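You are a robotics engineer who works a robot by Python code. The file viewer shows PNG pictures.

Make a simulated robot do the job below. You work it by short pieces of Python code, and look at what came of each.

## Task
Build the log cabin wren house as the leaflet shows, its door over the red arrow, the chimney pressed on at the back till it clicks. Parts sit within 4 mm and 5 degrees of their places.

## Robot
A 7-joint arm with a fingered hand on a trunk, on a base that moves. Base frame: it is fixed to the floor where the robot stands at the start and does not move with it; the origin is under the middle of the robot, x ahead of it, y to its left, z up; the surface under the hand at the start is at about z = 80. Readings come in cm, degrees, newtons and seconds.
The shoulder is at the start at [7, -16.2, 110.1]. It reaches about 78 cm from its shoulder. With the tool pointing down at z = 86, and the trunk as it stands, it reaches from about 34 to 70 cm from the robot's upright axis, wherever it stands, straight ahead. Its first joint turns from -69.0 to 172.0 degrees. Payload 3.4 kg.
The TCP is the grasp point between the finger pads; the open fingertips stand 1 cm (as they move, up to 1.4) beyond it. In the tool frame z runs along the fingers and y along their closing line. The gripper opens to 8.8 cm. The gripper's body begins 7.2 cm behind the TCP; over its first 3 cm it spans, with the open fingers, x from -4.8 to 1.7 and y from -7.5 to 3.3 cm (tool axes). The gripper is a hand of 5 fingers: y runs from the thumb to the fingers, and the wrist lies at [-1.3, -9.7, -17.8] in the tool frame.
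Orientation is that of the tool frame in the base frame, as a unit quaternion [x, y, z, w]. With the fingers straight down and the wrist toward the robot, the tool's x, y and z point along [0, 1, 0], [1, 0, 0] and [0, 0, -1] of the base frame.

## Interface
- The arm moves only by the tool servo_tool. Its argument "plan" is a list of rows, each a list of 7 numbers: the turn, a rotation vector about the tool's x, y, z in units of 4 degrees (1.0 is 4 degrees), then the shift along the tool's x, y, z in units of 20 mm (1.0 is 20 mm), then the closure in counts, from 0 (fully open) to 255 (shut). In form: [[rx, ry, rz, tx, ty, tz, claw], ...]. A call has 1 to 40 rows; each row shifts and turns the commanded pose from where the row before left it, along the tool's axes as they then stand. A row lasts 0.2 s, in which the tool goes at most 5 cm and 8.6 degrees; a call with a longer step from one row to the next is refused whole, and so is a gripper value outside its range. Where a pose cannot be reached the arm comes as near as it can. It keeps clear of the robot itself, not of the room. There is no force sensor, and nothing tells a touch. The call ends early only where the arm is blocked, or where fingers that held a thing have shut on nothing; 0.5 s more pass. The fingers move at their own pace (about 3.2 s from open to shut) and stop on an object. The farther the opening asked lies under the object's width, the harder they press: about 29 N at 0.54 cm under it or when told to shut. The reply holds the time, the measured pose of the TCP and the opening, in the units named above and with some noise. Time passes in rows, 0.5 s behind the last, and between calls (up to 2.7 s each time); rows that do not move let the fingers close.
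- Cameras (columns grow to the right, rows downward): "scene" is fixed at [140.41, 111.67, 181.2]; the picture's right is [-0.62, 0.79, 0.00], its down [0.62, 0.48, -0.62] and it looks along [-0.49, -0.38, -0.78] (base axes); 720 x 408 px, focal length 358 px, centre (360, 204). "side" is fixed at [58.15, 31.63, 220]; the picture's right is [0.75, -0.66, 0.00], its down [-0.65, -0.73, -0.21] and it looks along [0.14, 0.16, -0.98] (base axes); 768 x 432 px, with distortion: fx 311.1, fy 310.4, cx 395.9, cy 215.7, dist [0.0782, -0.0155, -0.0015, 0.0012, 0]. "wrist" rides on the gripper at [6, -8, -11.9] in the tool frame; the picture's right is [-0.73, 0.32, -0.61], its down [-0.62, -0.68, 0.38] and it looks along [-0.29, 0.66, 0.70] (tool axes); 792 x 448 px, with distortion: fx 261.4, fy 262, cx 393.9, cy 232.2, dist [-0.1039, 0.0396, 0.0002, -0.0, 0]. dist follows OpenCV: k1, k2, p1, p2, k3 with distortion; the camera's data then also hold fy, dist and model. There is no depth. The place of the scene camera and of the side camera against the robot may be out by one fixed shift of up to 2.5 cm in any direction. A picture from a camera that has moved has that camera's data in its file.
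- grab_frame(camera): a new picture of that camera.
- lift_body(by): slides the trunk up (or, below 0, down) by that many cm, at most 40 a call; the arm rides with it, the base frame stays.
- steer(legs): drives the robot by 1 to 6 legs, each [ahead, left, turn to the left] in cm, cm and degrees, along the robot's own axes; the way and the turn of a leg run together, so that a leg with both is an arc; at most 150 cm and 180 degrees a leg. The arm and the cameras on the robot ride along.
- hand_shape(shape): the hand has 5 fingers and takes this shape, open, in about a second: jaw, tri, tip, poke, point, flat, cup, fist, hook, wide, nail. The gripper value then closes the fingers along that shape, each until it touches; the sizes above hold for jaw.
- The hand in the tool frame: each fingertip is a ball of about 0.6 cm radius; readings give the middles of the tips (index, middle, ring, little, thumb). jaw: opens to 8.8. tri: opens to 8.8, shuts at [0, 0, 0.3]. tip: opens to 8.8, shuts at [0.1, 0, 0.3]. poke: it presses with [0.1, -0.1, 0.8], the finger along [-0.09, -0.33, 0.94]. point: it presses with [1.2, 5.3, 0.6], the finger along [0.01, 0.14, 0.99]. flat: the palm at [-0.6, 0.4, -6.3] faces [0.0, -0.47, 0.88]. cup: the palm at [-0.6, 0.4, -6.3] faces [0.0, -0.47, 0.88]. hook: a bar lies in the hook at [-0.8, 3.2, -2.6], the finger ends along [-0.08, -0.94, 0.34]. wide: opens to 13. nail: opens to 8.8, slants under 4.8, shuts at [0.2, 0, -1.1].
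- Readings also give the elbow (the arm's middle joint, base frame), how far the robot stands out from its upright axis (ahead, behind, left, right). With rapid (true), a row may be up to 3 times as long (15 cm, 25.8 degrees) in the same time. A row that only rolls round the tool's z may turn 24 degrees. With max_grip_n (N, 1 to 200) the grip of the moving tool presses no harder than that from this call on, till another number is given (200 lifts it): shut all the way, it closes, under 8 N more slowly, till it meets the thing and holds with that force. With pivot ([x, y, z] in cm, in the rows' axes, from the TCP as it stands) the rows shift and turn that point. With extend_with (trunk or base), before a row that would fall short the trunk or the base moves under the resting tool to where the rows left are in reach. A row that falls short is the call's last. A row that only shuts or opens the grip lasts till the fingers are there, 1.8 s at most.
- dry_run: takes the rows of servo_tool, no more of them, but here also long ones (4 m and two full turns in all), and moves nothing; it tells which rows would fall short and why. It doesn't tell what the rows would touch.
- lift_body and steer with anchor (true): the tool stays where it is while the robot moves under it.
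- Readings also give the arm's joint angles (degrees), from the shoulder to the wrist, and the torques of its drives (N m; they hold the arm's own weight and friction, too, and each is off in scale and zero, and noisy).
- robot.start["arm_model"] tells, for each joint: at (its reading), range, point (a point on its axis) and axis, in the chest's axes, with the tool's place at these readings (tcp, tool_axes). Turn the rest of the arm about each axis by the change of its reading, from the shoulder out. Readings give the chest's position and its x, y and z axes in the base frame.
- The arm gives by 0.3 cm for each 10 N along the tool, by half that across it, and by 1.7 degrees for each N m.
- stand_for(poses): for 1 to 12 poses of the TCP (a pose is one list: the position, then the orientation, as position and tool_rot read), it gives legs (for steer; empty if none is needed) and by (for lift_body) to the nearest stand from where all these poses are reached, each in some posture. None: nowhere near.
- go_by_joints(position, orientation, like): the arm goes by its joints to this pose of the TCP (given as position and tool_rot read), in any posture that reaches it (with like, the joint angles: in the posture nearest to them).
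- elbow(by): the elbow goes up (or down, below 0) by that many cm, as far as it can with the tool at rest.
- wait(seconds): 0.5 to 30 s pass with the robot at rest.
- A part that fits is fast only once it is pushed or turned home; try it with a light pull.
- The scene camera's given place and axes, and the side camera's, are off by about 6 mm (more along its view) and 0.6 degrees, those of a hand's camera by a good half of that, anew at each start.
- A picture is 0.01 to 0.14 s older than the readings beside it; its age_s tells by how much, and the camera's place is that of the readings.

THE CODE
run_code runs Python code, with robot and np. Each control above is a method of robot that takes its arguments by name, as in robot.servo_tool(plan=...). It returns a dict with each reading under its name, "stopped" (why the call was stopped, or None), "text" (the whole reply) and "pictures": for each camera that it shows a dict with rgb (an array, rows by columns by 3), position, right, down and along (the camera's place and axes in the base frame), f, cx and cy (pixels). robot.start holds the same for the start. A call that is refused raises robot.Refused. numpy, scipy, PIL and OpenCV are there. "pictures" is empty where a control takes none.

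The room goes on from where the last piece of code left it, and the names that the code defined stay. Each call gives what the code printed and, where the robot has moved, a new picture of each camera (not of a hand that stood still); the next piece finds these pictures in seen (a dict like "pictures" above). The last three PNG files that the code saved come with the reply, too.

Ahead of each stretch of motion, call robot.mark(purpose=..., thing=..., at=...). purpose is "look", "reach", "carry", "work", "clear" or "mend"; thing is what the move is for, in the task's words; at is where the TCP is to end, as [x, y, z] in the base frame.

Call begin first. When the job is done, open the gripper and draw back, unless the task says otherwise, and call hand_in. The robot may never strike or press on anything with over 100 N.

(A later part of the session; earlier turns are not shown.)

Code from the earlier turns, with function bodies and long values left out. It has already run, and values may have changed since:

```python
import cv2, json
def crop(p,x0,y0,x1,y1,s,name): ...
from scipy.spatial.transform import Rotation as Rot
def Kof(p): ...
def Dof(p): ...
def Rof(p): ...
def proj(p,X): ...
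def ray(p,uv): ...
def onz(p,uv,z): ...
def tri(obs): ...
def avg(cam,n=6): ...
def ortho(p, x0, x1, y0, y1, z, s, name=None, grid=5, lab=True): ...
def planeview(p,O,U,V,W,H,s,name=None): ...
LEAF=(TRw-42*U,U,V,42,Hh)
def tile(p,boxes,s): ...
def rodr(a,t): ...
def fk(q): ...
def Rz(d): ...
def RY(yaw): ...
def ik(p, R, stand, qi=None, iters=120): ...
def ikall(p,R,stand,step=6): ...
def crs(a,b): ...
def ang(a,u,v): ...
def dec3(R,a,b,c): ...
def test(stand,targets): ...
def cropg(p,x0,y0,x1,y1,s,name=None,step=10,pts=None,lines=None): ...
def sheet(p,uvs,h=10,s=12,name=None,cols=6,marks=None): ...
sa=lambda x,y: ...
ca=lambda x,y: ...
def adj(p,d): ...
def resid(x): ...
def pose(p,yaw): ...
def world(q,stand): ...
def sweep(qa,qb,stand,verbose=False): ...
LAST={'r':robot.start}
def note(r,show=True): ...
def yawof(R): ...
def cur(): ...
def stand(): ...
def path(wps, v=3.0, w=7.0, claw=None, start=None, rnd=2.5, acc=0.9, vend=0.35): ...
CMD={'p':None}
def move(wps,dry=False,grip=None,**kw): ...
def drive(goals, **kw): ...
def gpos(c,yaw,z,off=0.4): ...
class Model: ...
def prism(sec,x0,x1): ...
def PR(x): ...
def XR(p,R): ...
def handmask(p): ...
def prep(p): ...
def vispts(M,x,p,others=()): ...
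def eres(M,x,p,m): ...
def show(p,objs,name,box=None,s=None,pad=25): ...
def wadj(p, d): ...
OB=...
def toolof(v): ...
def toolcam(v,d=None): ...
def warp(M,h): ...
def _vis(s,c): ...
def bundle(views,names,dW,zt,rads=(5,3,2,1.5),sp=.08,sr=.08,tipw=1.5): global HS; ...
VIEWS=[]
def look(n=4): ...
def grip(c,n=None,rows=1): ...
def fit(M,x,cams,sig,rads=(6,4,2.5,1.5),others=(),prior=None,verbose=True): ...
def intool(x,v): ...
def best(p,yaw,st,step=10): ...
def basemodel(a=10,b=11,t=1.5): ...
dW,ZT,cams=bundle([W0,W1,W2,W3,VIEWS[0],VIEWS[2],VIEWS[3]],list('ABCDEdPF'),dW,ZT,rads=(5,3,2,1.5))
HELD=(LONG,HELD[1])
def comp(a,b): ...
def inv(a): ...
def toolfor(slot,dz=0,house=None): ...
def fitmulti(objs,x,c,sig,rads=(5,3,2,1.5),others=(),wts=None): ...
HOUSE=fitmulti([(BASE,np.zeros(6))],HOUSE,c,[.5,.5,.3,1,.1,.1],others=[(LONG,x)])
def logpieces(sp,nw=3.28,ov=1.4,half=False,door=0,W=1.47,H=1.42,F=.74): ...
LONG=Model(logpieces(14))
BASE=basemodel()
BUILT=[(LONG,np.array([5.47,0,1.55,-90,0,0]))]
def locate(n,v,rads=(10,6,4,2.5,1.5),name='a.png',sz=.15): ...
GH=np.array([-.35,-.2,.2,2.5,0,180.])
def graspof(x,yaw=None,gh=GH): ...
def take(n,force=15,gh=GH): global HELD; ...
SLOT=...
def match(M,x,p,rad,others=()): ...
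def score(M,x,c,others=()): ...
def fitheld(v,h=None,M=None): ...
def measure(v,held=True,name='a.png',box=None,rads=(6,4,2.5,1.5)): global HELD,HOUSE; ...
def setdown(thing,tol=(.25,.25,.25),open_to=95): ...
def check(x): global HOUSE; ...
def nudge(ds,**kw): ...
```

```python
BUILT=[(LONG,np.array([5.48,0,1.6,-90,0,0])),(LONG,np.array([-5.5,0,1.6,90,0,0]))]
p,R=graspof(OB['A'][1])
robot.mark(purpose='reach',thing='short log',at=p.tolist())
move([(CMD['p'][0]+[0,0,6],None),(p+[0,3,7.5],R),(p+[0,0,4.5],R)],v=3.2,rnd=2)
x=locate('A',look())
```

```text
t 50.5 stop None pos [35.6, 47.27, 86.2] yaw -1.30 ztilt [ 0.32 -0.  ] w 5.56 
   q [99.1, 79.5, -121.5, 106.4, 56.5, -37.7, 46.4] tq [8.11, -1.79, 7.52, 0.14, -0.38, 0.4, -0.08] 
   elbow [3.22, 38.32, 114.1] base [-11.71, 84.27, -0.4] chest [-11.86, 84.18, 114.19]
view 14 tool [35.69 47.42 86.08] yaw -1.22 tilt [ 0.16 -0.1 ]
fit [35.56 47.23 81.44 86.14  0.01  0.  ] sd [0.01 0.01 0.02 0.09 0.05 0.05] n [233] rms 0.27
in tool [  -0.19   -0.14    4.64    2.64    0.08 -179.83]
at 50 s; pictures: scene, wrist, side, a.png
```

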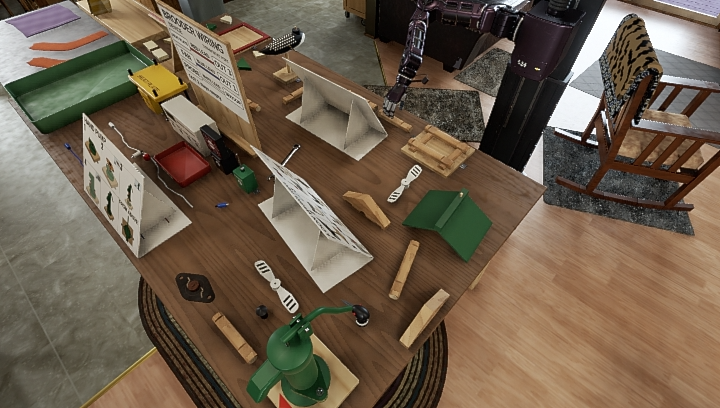

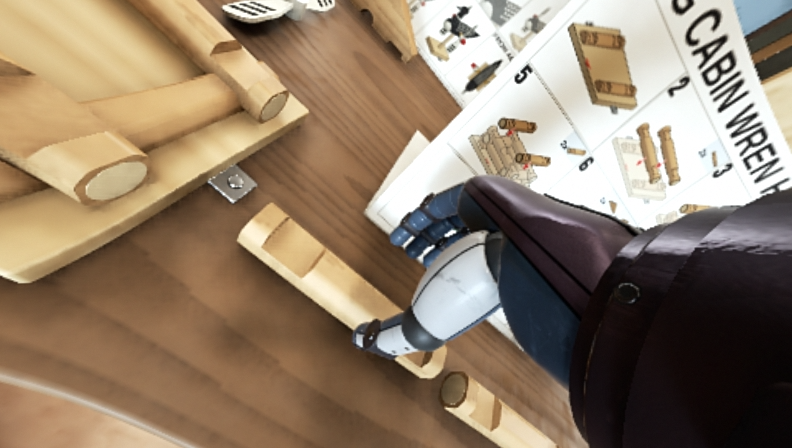

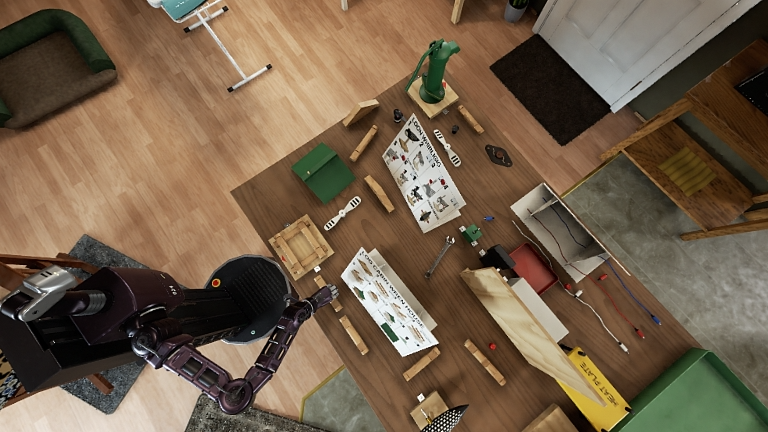

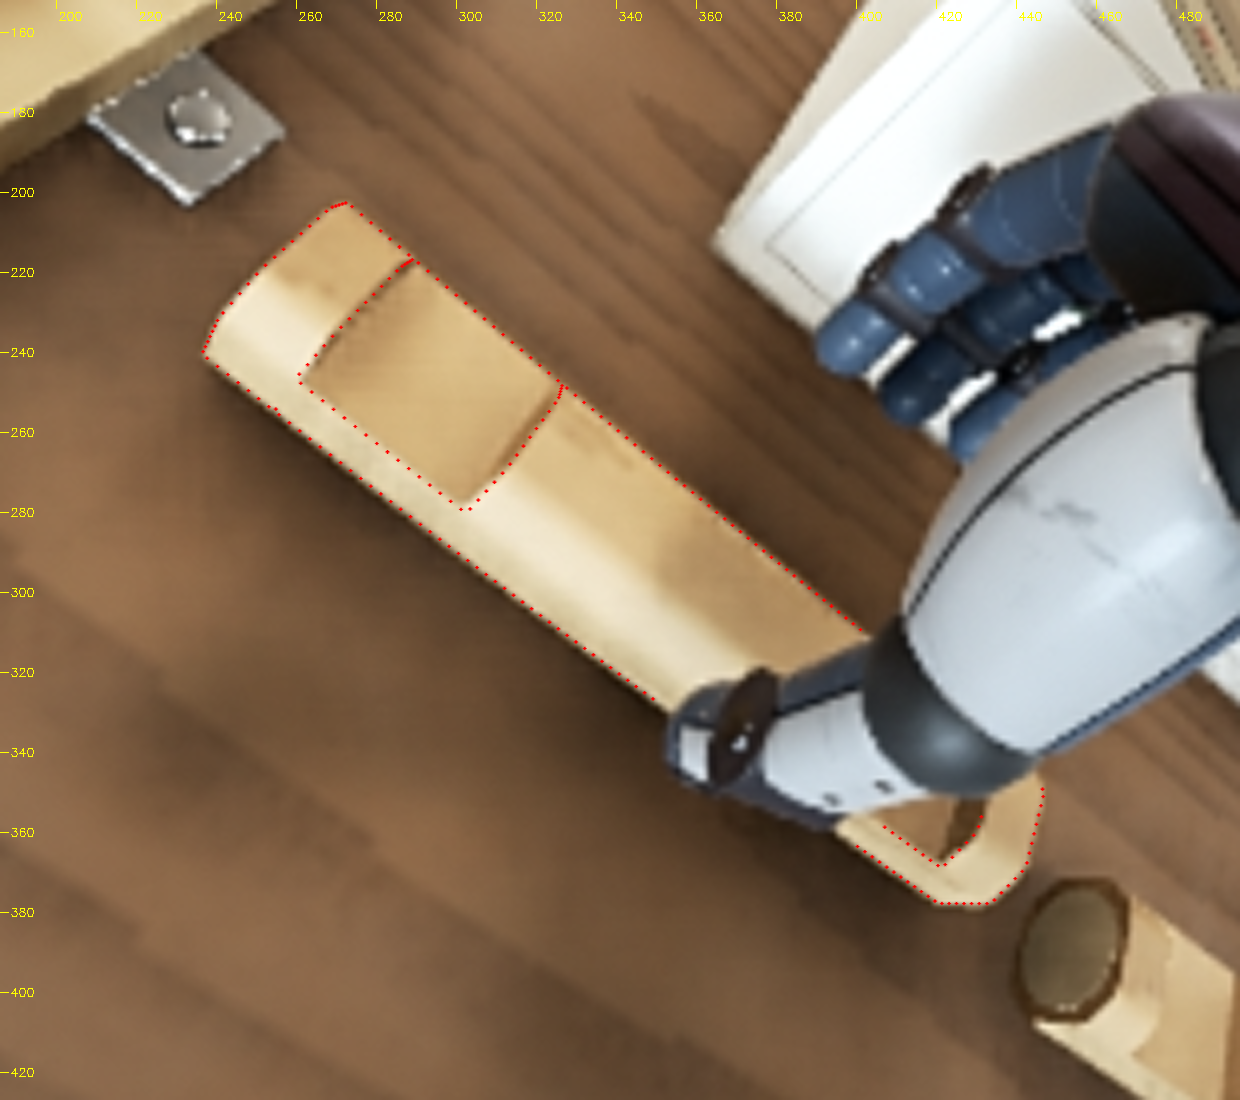

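```python
planeview(wadj(VIEWS[14],dW),LEAF[0],LEAF[1],LEAF[2],24,22,50,'c.png')
def take(n,force=15,gh=GH):
    global HELD
    M,x=OB[n];p,R=graspof(x,gh=gh)
    r=move([(p+[0,0,2.5],R),(p,R)],v=1.8,rnd=1.0)
    v=look();x=fit(M,x,wadj(v,dW),[2,2,.15,5,.05,.05]);h=XR(*intool(x,v));print('in tool',h)
    sc=score(M,x,wadj(v,dW))
    if r['stopped'] or np.abs(h[:3]-gh[:3]).max()>.45 or sc<100:
        print('NOT GRIPPED',sc);show(wadj(v,dW),[(M,x)],'a.png');return False
    grip(255,force)
    if abs(h[3])>90: h=comp(h,[0,0,0,180,0,0])
    v=look();HELD=(M,fitheld(v,h,M))
    show(toolcam(v),[HELD],'b.png',pad=30)
    return 1.9<LAST['r']['gripper_width']<3.1
if take('A'):
    HELD[1][3]=min(HELD[1][3],3.3)
    SLOT=[0,7,3.1,180,0,0];p,R=toolfor(SLOT,1.6)
    robot.mark(purpose='carry',thing='short log',at=toolfor(SLOT)[0].tolist())
    wp=[(CMD['p'][0]+[0,0,8.5],None),(p+[0,0,4],R),(p,R)]
    move(wp,dry=True,v=3.2)
```

```text
t 51.6 stop None pos [35.65, 47.71, 81.85] yaw -1.30 ztilt [-0.24  0.41] w 5.56 
   q [91.2, 76.0, -121.8, 102.7, 48.6, -31.4, 54.6] tq [8.99, -0.31, 7.38, 0.61, -0.45, 0.2, 0.02] 
   elbow [4.61, 38.71, 112.9] base [-11.71, 84.27, -0.4] chest [-11.86, 84.19, 114.19]
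view 15 tool [35.66 47.69 81.68] yaw -1.23 tilt [-0.18  0.28]
fit [35.55 47.16 81.52 86.2   0.02  0.01] sd [0.01 0.01 0.02 0.07 0.05 0.05] n [233] rms 0.34
in tool [ -0.53  -0.1    0.16   2.57  -0.29 179.82]
t 53.6 stop None pos [35.66, 47.71, 81.86] yaw -1.30 ztilt [-0.24  0.41] w 2.25 
   q [91.2, 76.0, -121.8, 102.7, 48.6, -31.5, 54.6] tq [8.71, -0.56, 7.31, 0.5, -0.38, 0.32, -0.04] 
   elbow [4.61, 38.71, 112.9] base [-11.71, 84.27, -0.4] chest [-11.85, 84.19, 114.19]
   tips [[0.48, 1.66, 0.33], [-0.97, 1.61, 0.33], [-2.24, 1.47, 0.13], [-3.49, 1.25, -1.0], [0.18, -2.07, 0.22]]
view 16 tool [35.66 47.7  81.7 ] yaw -1.22 tilt [-0.18  0.27]
  held 187 [ -0.5   -0.26   0.18   6.55  -0.33 180.49]
  held 187 [ -0.5   -0.26   0.18   6.55  -0.32 180.44]
  held 141 [ -0.45  -0.04   0.55   4.61   3.02 180.74]
20 every row is in reach
fingertips at the last pose, as now bent (base frame): [[38.8, 79.7, 86.3], [40.3, 79.5, 86.3], [41.6, 79.4, 86.5], [42.7, 79.2, 87.6], [39.1, 75.9, 86.4]]
at 54 s; pictures: scene, wrist, side, c.png, b.png
```

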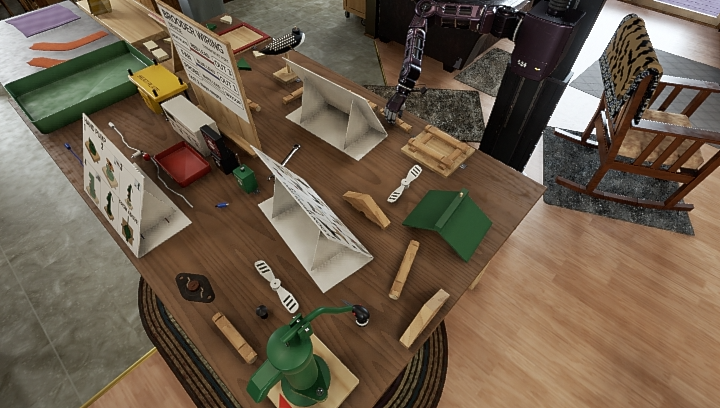

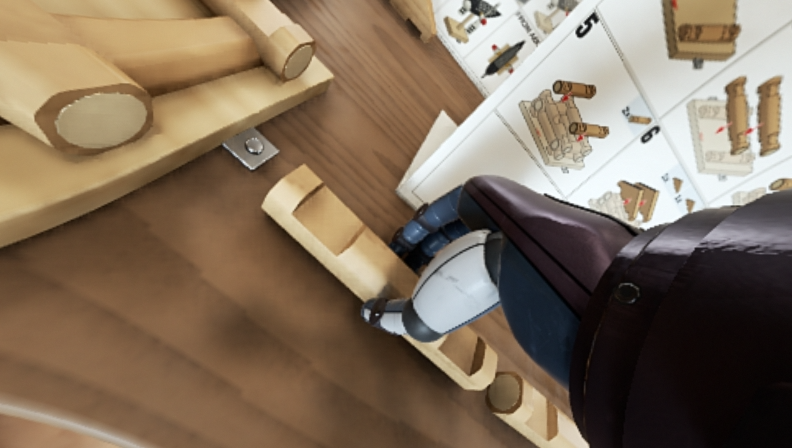

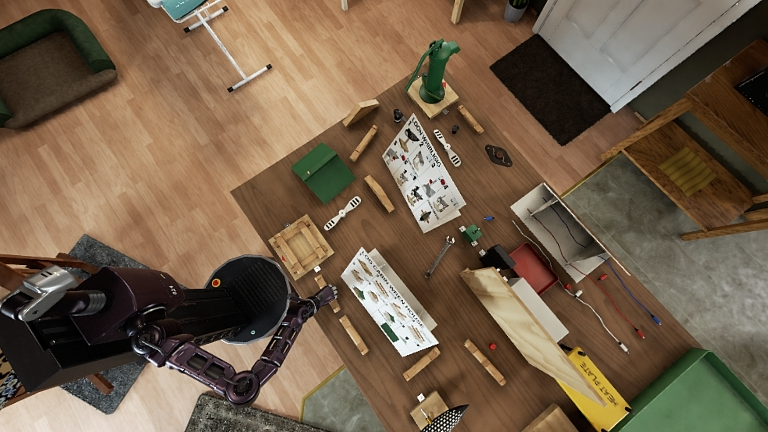

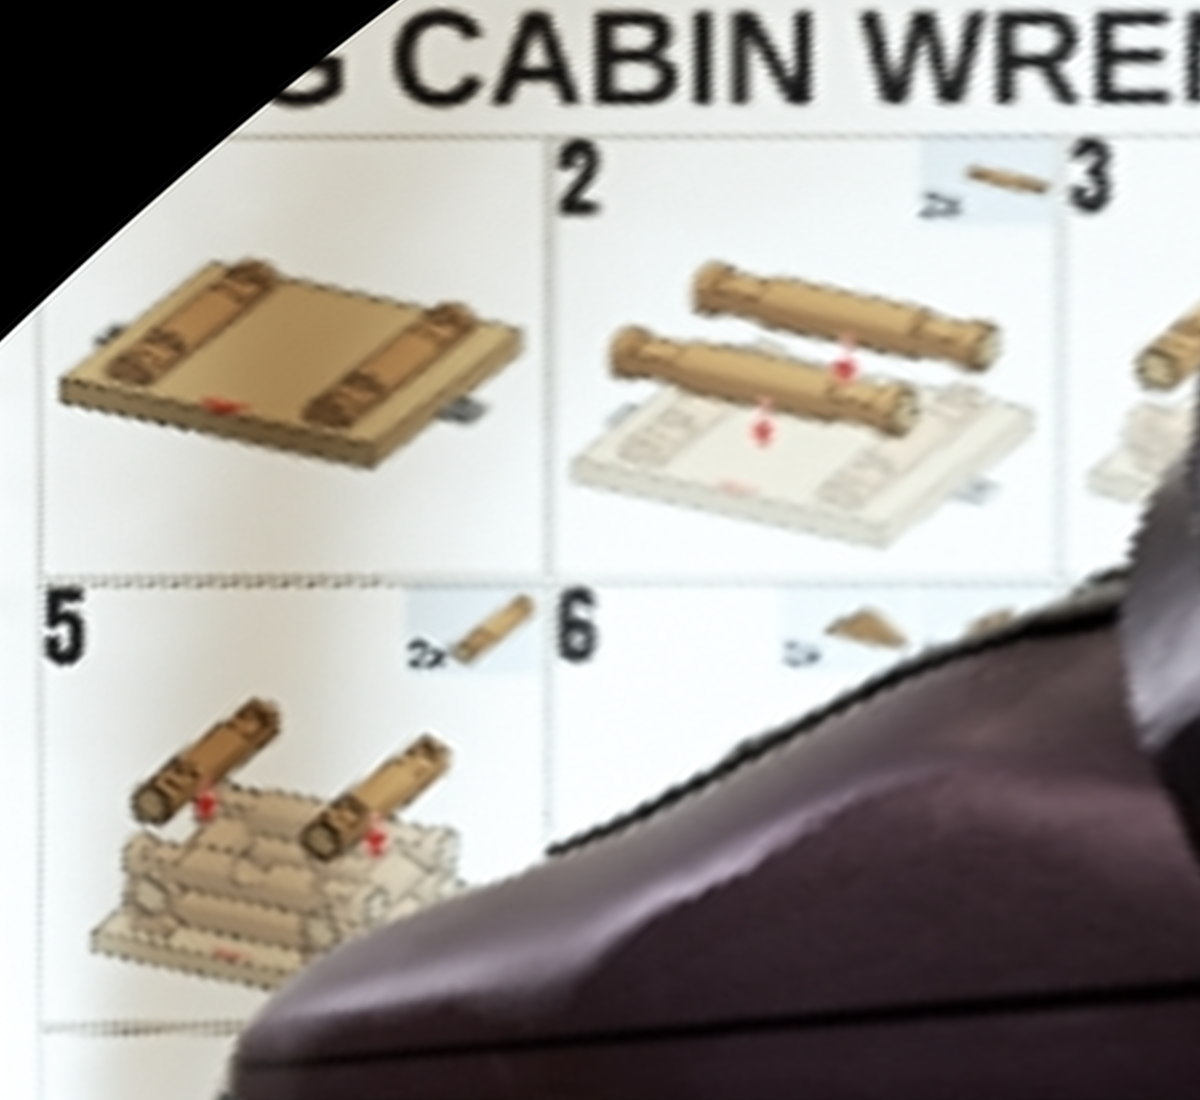

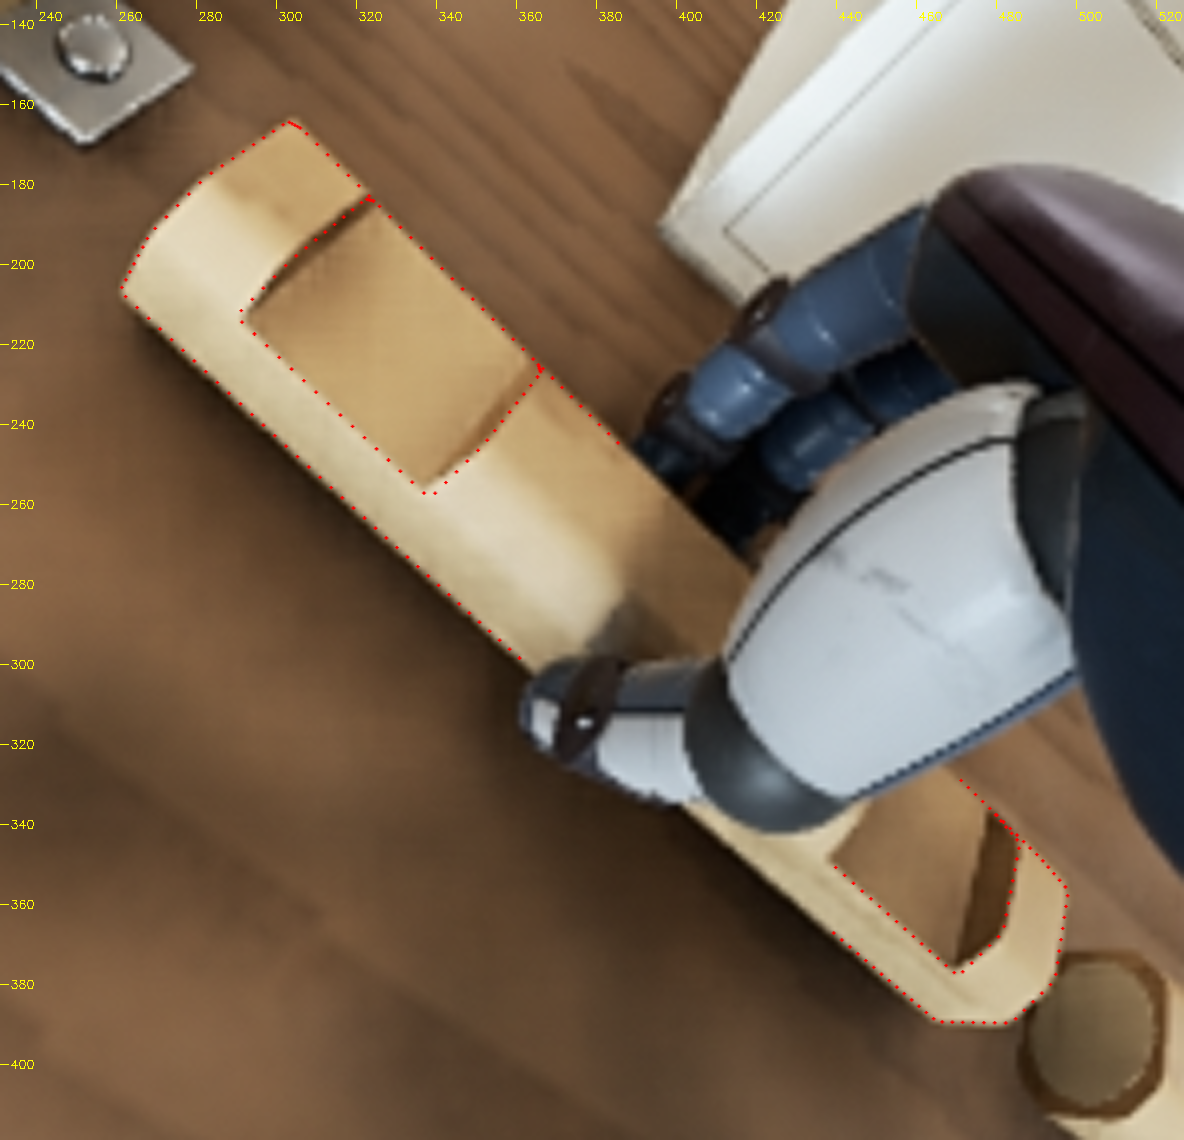

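```python
move(wp,v=3.2)
measure(look())
```

```text
t 58.0 stop None pos [39.28, 78.14, 86.52] yaw 88.51 ztilt [-0.22  0.46] w 2.04 
   q [85.0, 36.6, -103.2, 83.7, 119.9, -48.4, -57.4] tq [15.44, -0.28, 8.15, 0.72, 0.22, 0.31, -0.11] 
   elbow [20.97, 51.85, 111.73] base [-11.71, 84.27, -0.4] chest [-11.72, 84.31, 114.86]
view 17 tool [39.28 78.03 86.49] yaw 88.66 tilt [-0.03  0.41]
  held 181 [ -0.54  -0.3    0.2    3.69  -1.46 179.55]
  held 181 [ -0.54  -0.3    0.19   3.69  -1.46 179.57]
  held 181 [ -0.54  -0.3    0.2    3.68  -1.45 179.55]
house [39.13 70.64 81.5  -4.71 -0.08  0.  ] sd [0.   0.02 0.01 0.06 0.06 0.09] n [133, 50, 116] rms 0.30
held in house frame [  0.1    7.12   4.8  179.66   1.31  -0.85]
at 58 s; pictures: scene, wrist, side, a.png
```

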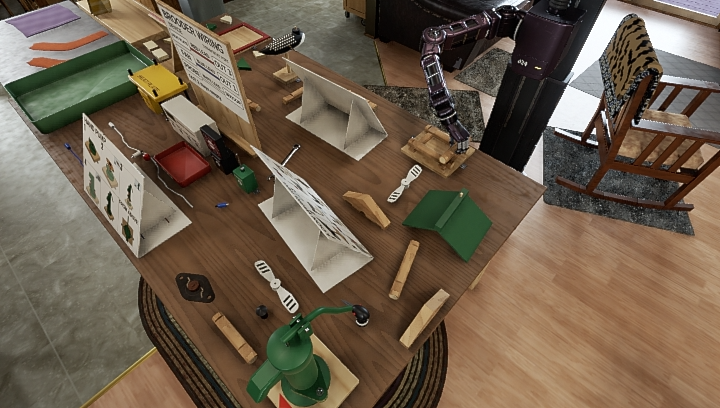

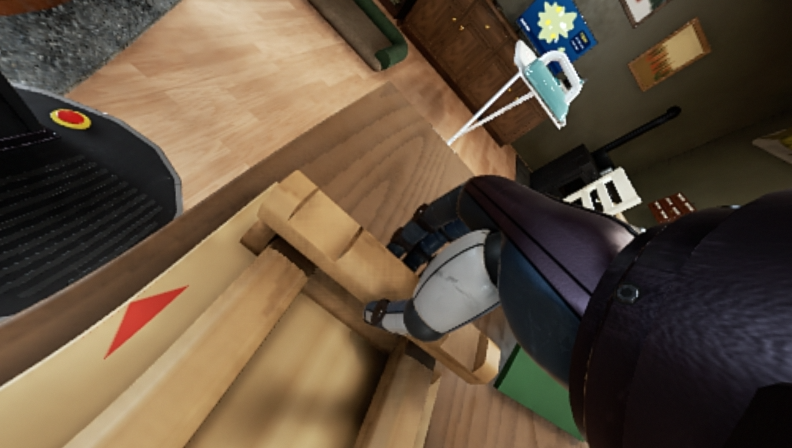

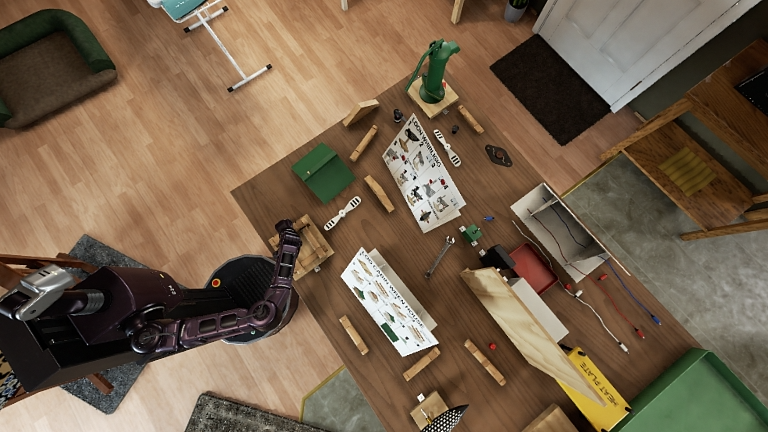

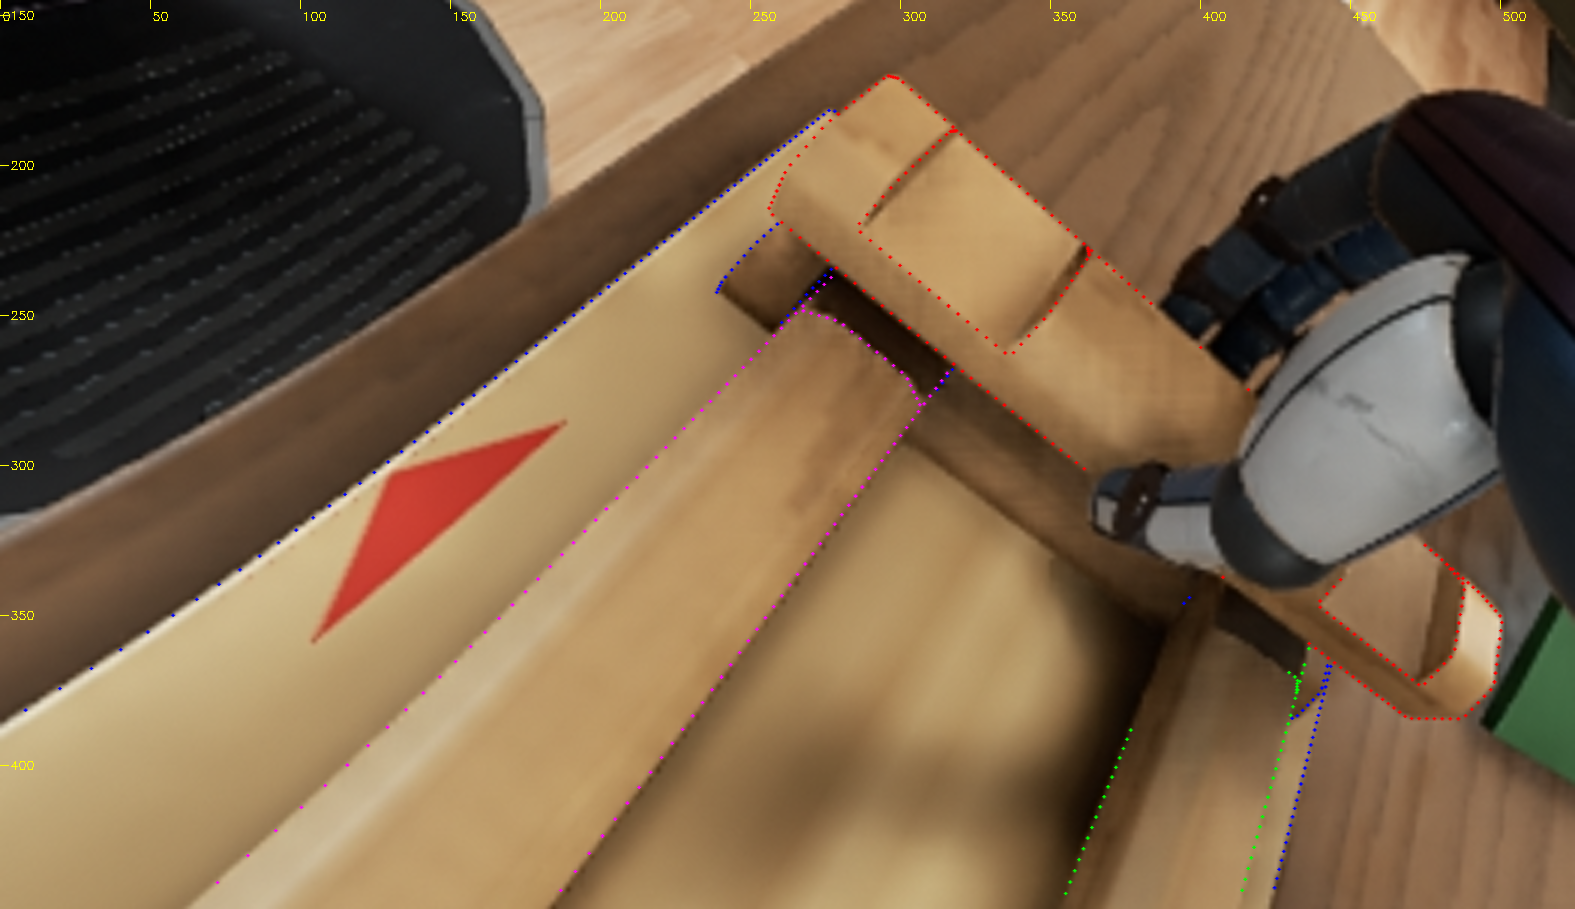

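```python
_hm=handmask
BODY=[(465,178),(490,173),(520,179),(640,228),(792,185),(792,448),(580,448),(568,385),(520,350),(498,304)]
def handmask(p):
    w=p.get('r',{}).get('gripper_width',-1)
    if 1.7<w<3.1: poly=[(445,334),(432,344),(415,341),(400,337),(375,328),(361,320),(360,305),(368,297),(410,297),(417,279),(385,247),(398,227),(420,202)]
    elif 5.2<w<5.9: poly=[(447,339),(430,352),(415,353),(392,361),(352,348),(350,333),(358,321),(401,310),(411,298),(422,268),(404,256),(389,243),(389,233),(405,213),(430,193)]
    else: return _hm(p)
    m=np.zeros((448,792),np.uint8);cv2.fillPoly(m,[np.array(poly+BODY)],1)
    return cv2.dilate(m,np.ones((7,7),np.uint8))>0
v=VIEWS[-1];v['m']=handmask(v);measure(v,name='b.png')
def setdown(thing,tol=(.25,.25,.28),open_to=95,dz=.05):
    p,R=toolfor(SLOT,dz);h=CMD['p'][0][2]-p[2]
    r=move([(p+[0,0,max(1.15,h-.5)],R),(p,R)],v=.5,acc=.4,vend=.2,rnd=.15,w=3)
    v=look();measure(v);x=comp(inv(HOUSE),comp(XR(*toolof(v)),HELD[1]));e=x-np.array(SLOT);e[3]=(e[3]+180)%360-180
    if r['stopped'] or (np.abs(e[:3])>tol).any() or np.abs(e[3:5]).max()>1.8:
        print('NOT RELEASED',e);return False
    robot.mark(purpose='clear',thing=thing,at=(p+[0,0,7]).tolist())
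    grip(open_to);check(x);return True
SLOT=[0,6.97,3.1,180,0,0]
ok=setdown('short log')
```

```text
held 183 [ -0.54  -0.29   0.2    3.71  -1.51 179.46]
  held 183 [ -0.54  -0.29   0.2    3.72  -1.52 179.44]
  held 183 [ -0.54  -0.29   0.2    3.72  -1.51 179.45]
house [39.13 70.64 81.5  -4.72 -0.08  0.01] sd [0.   0.02 0.01 0.06 0.06 0.09] n [135, 80, 116] rms 0.31
held in house frame [  0.1    7.13   4.79 179.65   1.36  -0.94]
t 59.0 stop None pos [39.1, 77.93, 85.0] yaw 89.09 ztilt [-1.49 -0.45] w 2.03 
   q [83.1, 35.2, -103.0, 80.9, 120.1, -49.8, -58.9] tq [15.52, 0.46, 7.45, 0.32, 0.21, 0.31, -0.06] 
   elbow [21.58, 52.51, 111.07] base [-11.71, 84.27, -0.4] chest [-11.73, 84.32, 114.86]
view 18 tool [39.22 77.89 84.87] yaw 89.19 tilt [-1.62 -0.49]
  held 156 [ -0.53  -0.29   0.19   3.64  -1.38 179.42]
  held 156 [ -0.53  -0.29   0.19   3.63  -1.37 179.41]
  held 156 [ -0.53  -0.29   0.19   3.63  -1.37 179.39]
house [39.19 70.66 81.47 -4.68 -0.03  0.03] sd [0.   0.01 0.01 0.05 0.06 0.09] n [113, 66, 128] rms 0.25
held in house frame [  -0.01    6.95    3.2  -179.78   -0.23    0.06]
t 60.3 stop None pos [39.02, 77.84, 84.93] yaw 89.09 ztilt [-1.49 -0.56] w 5.85 
   q [83.1, 35.4, -103.1, 81.0, 120.1, -49.7, -58.8] tq [15.74, -0.15, 7.15, 0.66, 0.27, 0.24, -0.04] 
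   elbow [21.37, 52.4, 110.9] base [-11.71, 84.27, -0.4] chest [-11.74, 84.32, 114.86]
   tips [[0.44, 3.42, 0.4], [-0.92, 3.32, 0.22], [-2.34, 3.35, 0.02], [-3.47, 3.29, -1.01], [0.04, -3.52, 0.25]]
view 19 tool [39.15 77.96 84.92] yaw 89.16 tilt [-1.65 -0.63]
fit [ 39.71  77.72  84.71 175.34   0.11   0.04] sd [0.01 0.02 0.02 0.14 0.2  0.48] n [219] rms 0.36
house [39.14 70.77 81.58 -4.7  -0.02  0.01] sd [0.   0.02 0.01 0.06 0.06 0.09] n [110, 56, 127] rms 0.27
placed at [  -0.01    6.97    3.13 -179.96    0.09    0.04]
at 60 s; pictures: scene, wrist, side, b.png, a.png
```

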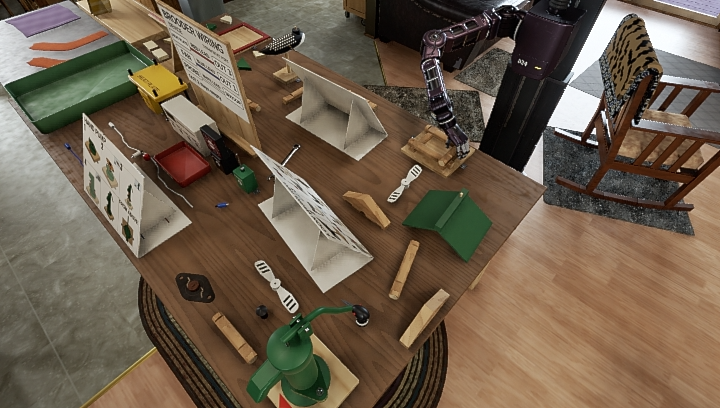

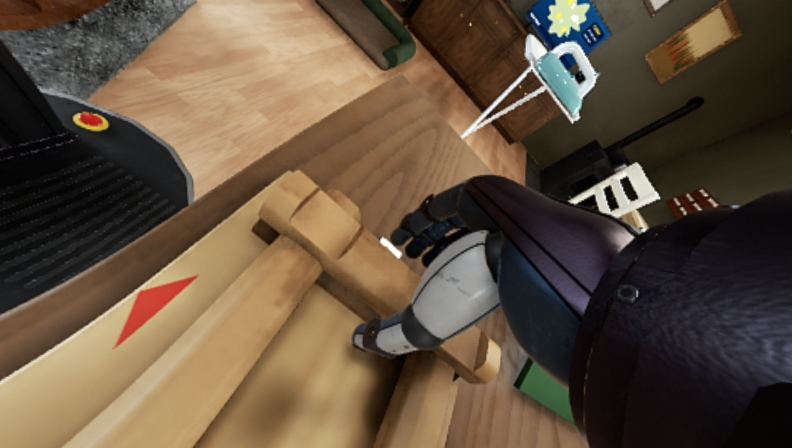

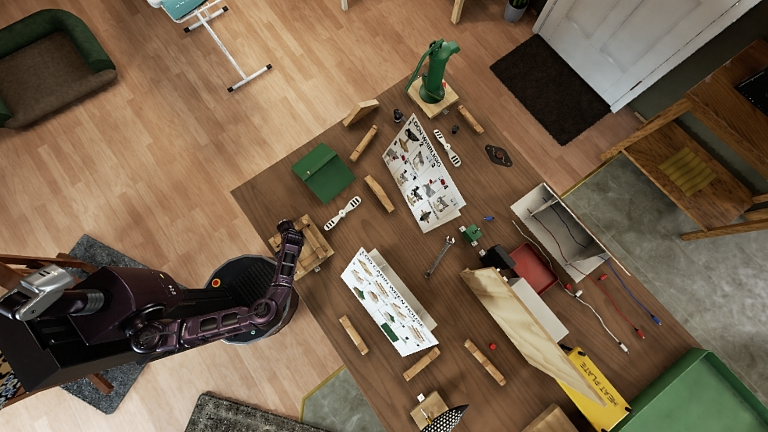

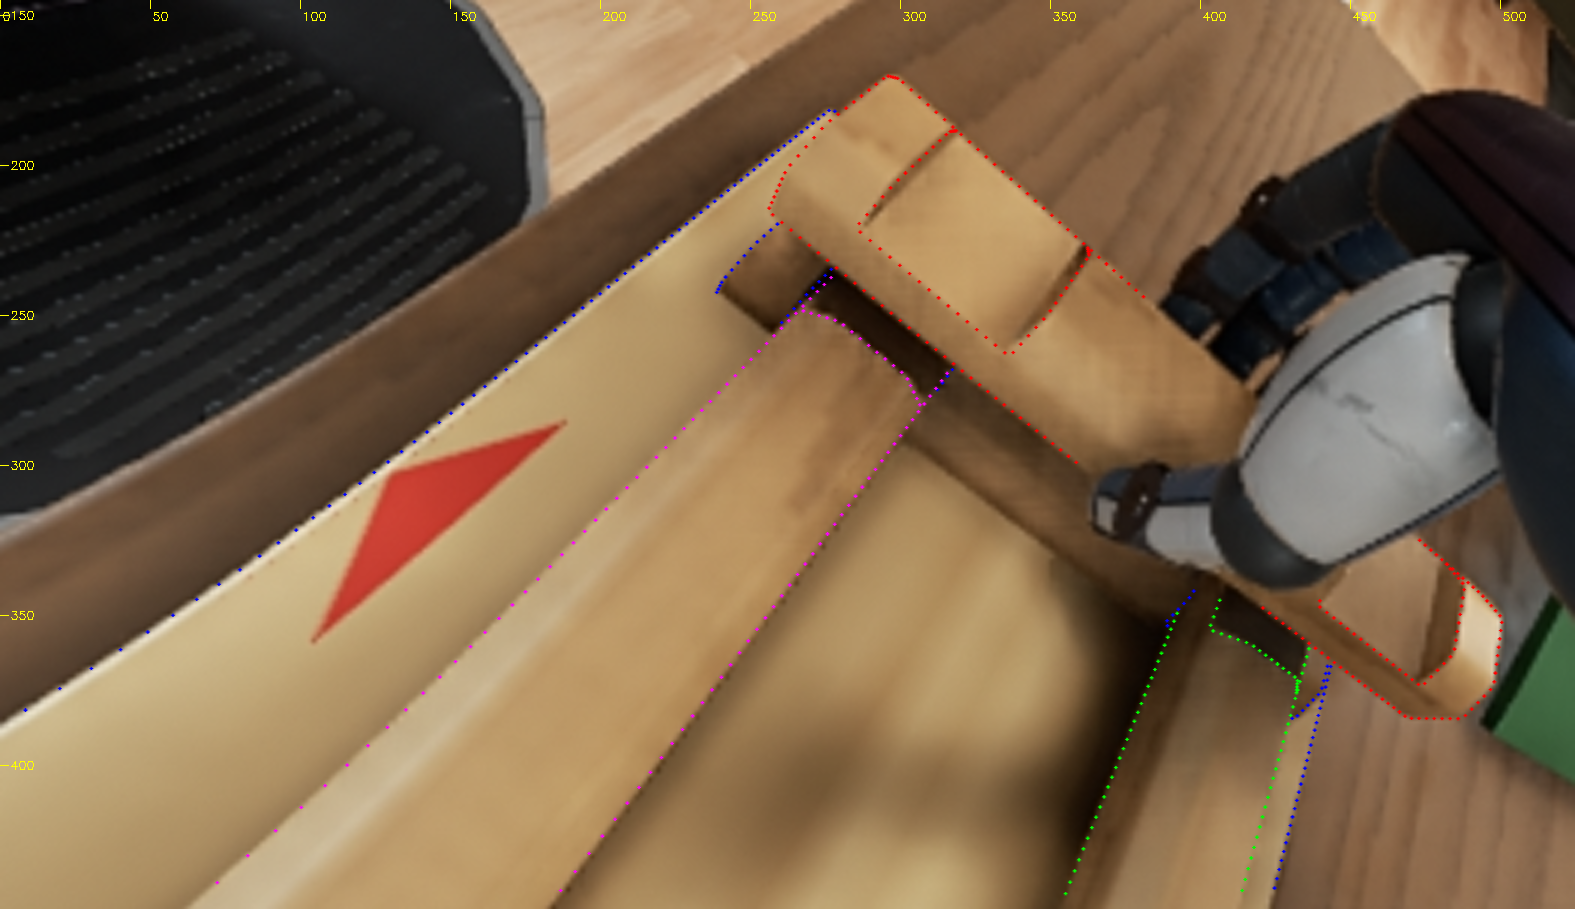

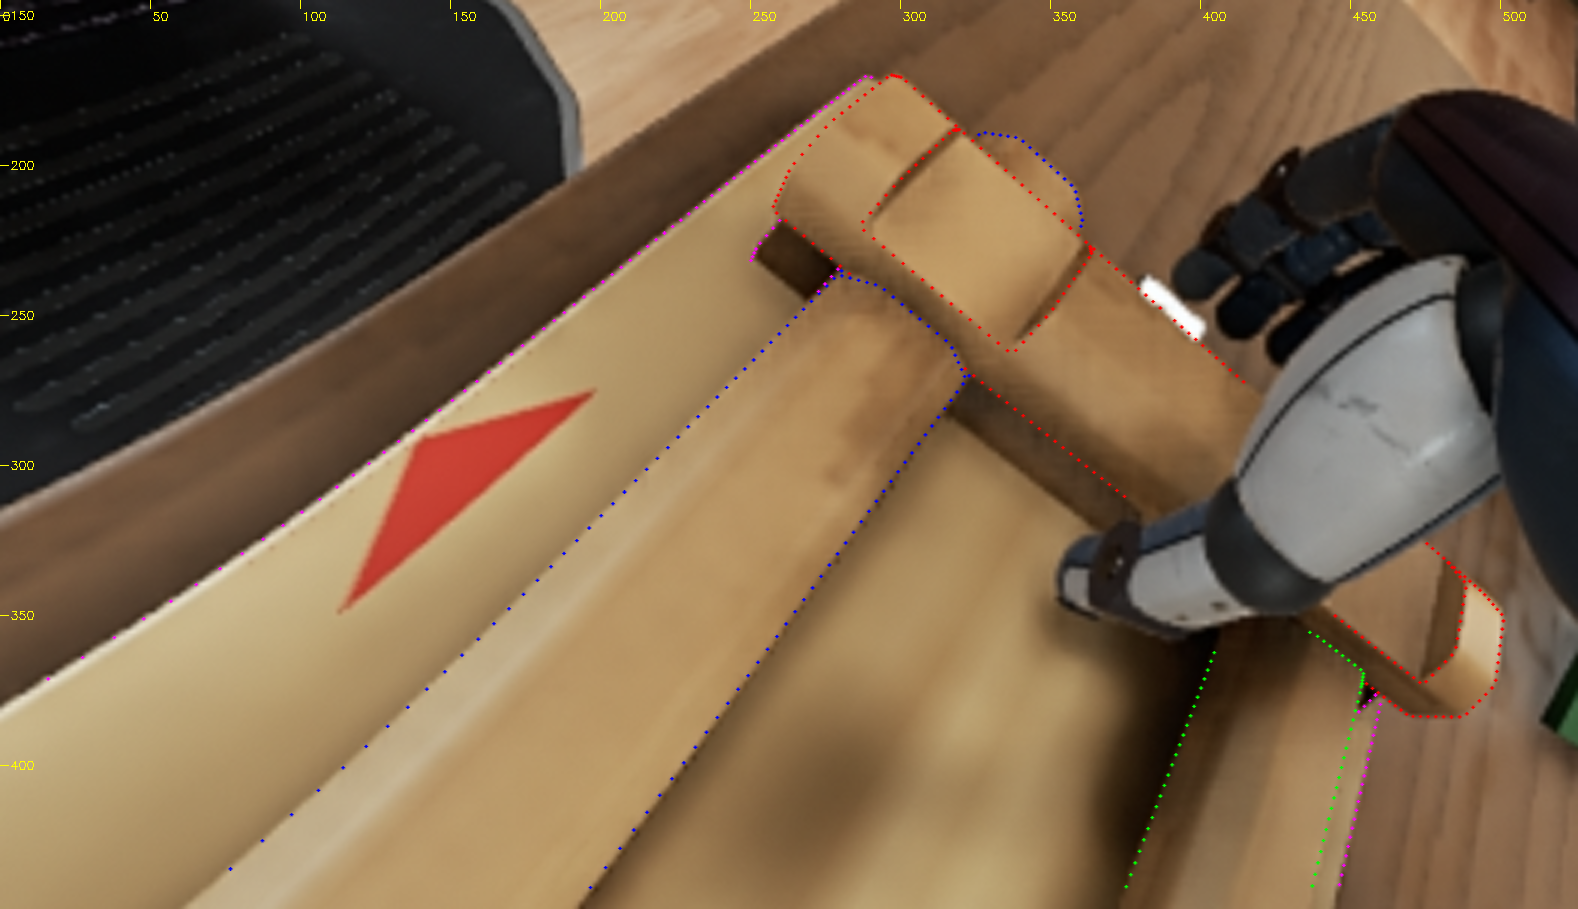

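```python
GH=np.array([-.2,-.22,.2,3.5,0,180.])
p,R=graspof(OB['B'][1],0,GH)
robot.mark(purpose='reach',thing='short log',at=p.tolist())
wp=[(CMD['p'][0]+[0,0,6.5],None),(p+[0,4,8],R),(p+[0,0,4.5],R)]
move(wp+[(p,R)],dry=True,v=3.5,rnd=2)
print(best(p,R,stand(),4)[:3])
```

```text
22 every row is in reach
fingertips at the last pose, as now bent (base frame): [[36.4, 27.7, 81.2], [36.3, 26.3, 81.3], [36.4, 24.9, 81.6], [36.2, 23.7, 82.6], [29.5, 27.3, 81.3]]
(np.float64(45.01889255828247), np.int64(104), array([ 44.49,  77.03, -65.09,  56.49, 116.6 , -35.98, -37.89]))
at 60 s; pictures: scene, wrist, side
```

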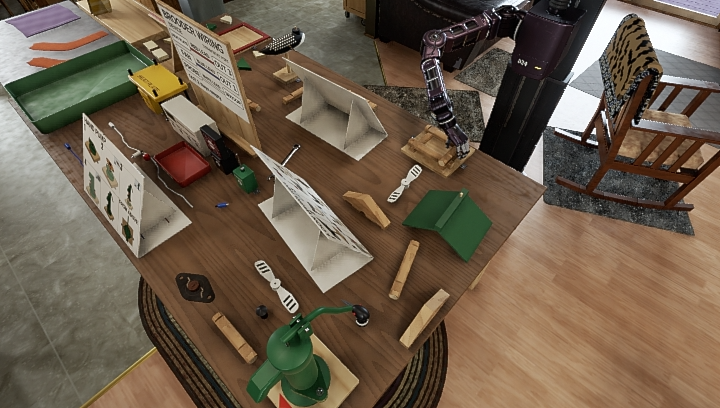

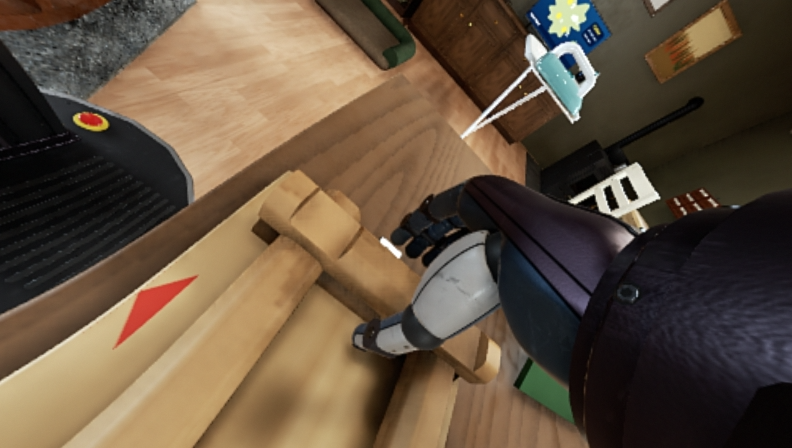

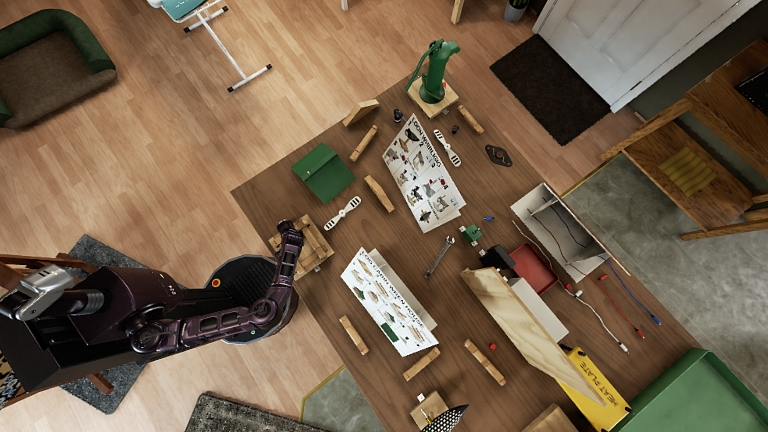

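```python
move(wp,v=3.5,rnd=2)
x=locate('B',look())
```

```text
t 64.8 stop None pos [32.97, 27.31, 86.08] yaw -1.05 ztilt [0. 0.] w 5.82 
   q [76.6, 82.7, -99.1, 63.5, 119.3, -35.7, -33.2] tq [7.0, 3.12, 6.89, -0.55, 0.1, 0.47, -0.09] 
   elbow [1.14, 37.98, 112.89] base [-11.71, 84.27, -0.4] chest [-11.85, 84.07, 114.77]
view 20 tool [33.04 27.33 86.08] yaw -0.93 tilt [-0.08  0.1 ]
fit [33.19 27.27 81.59 85.64  0.01  0.  ] sd [0.01 0.01 0.02 0.09 0.05 0.05] n [224] rms 0.27
in tool [ -0.07   0.17   4.48   3.43  -0.1  179.92]
at 65 s; pictures: scene, wrist, side, a.png
```

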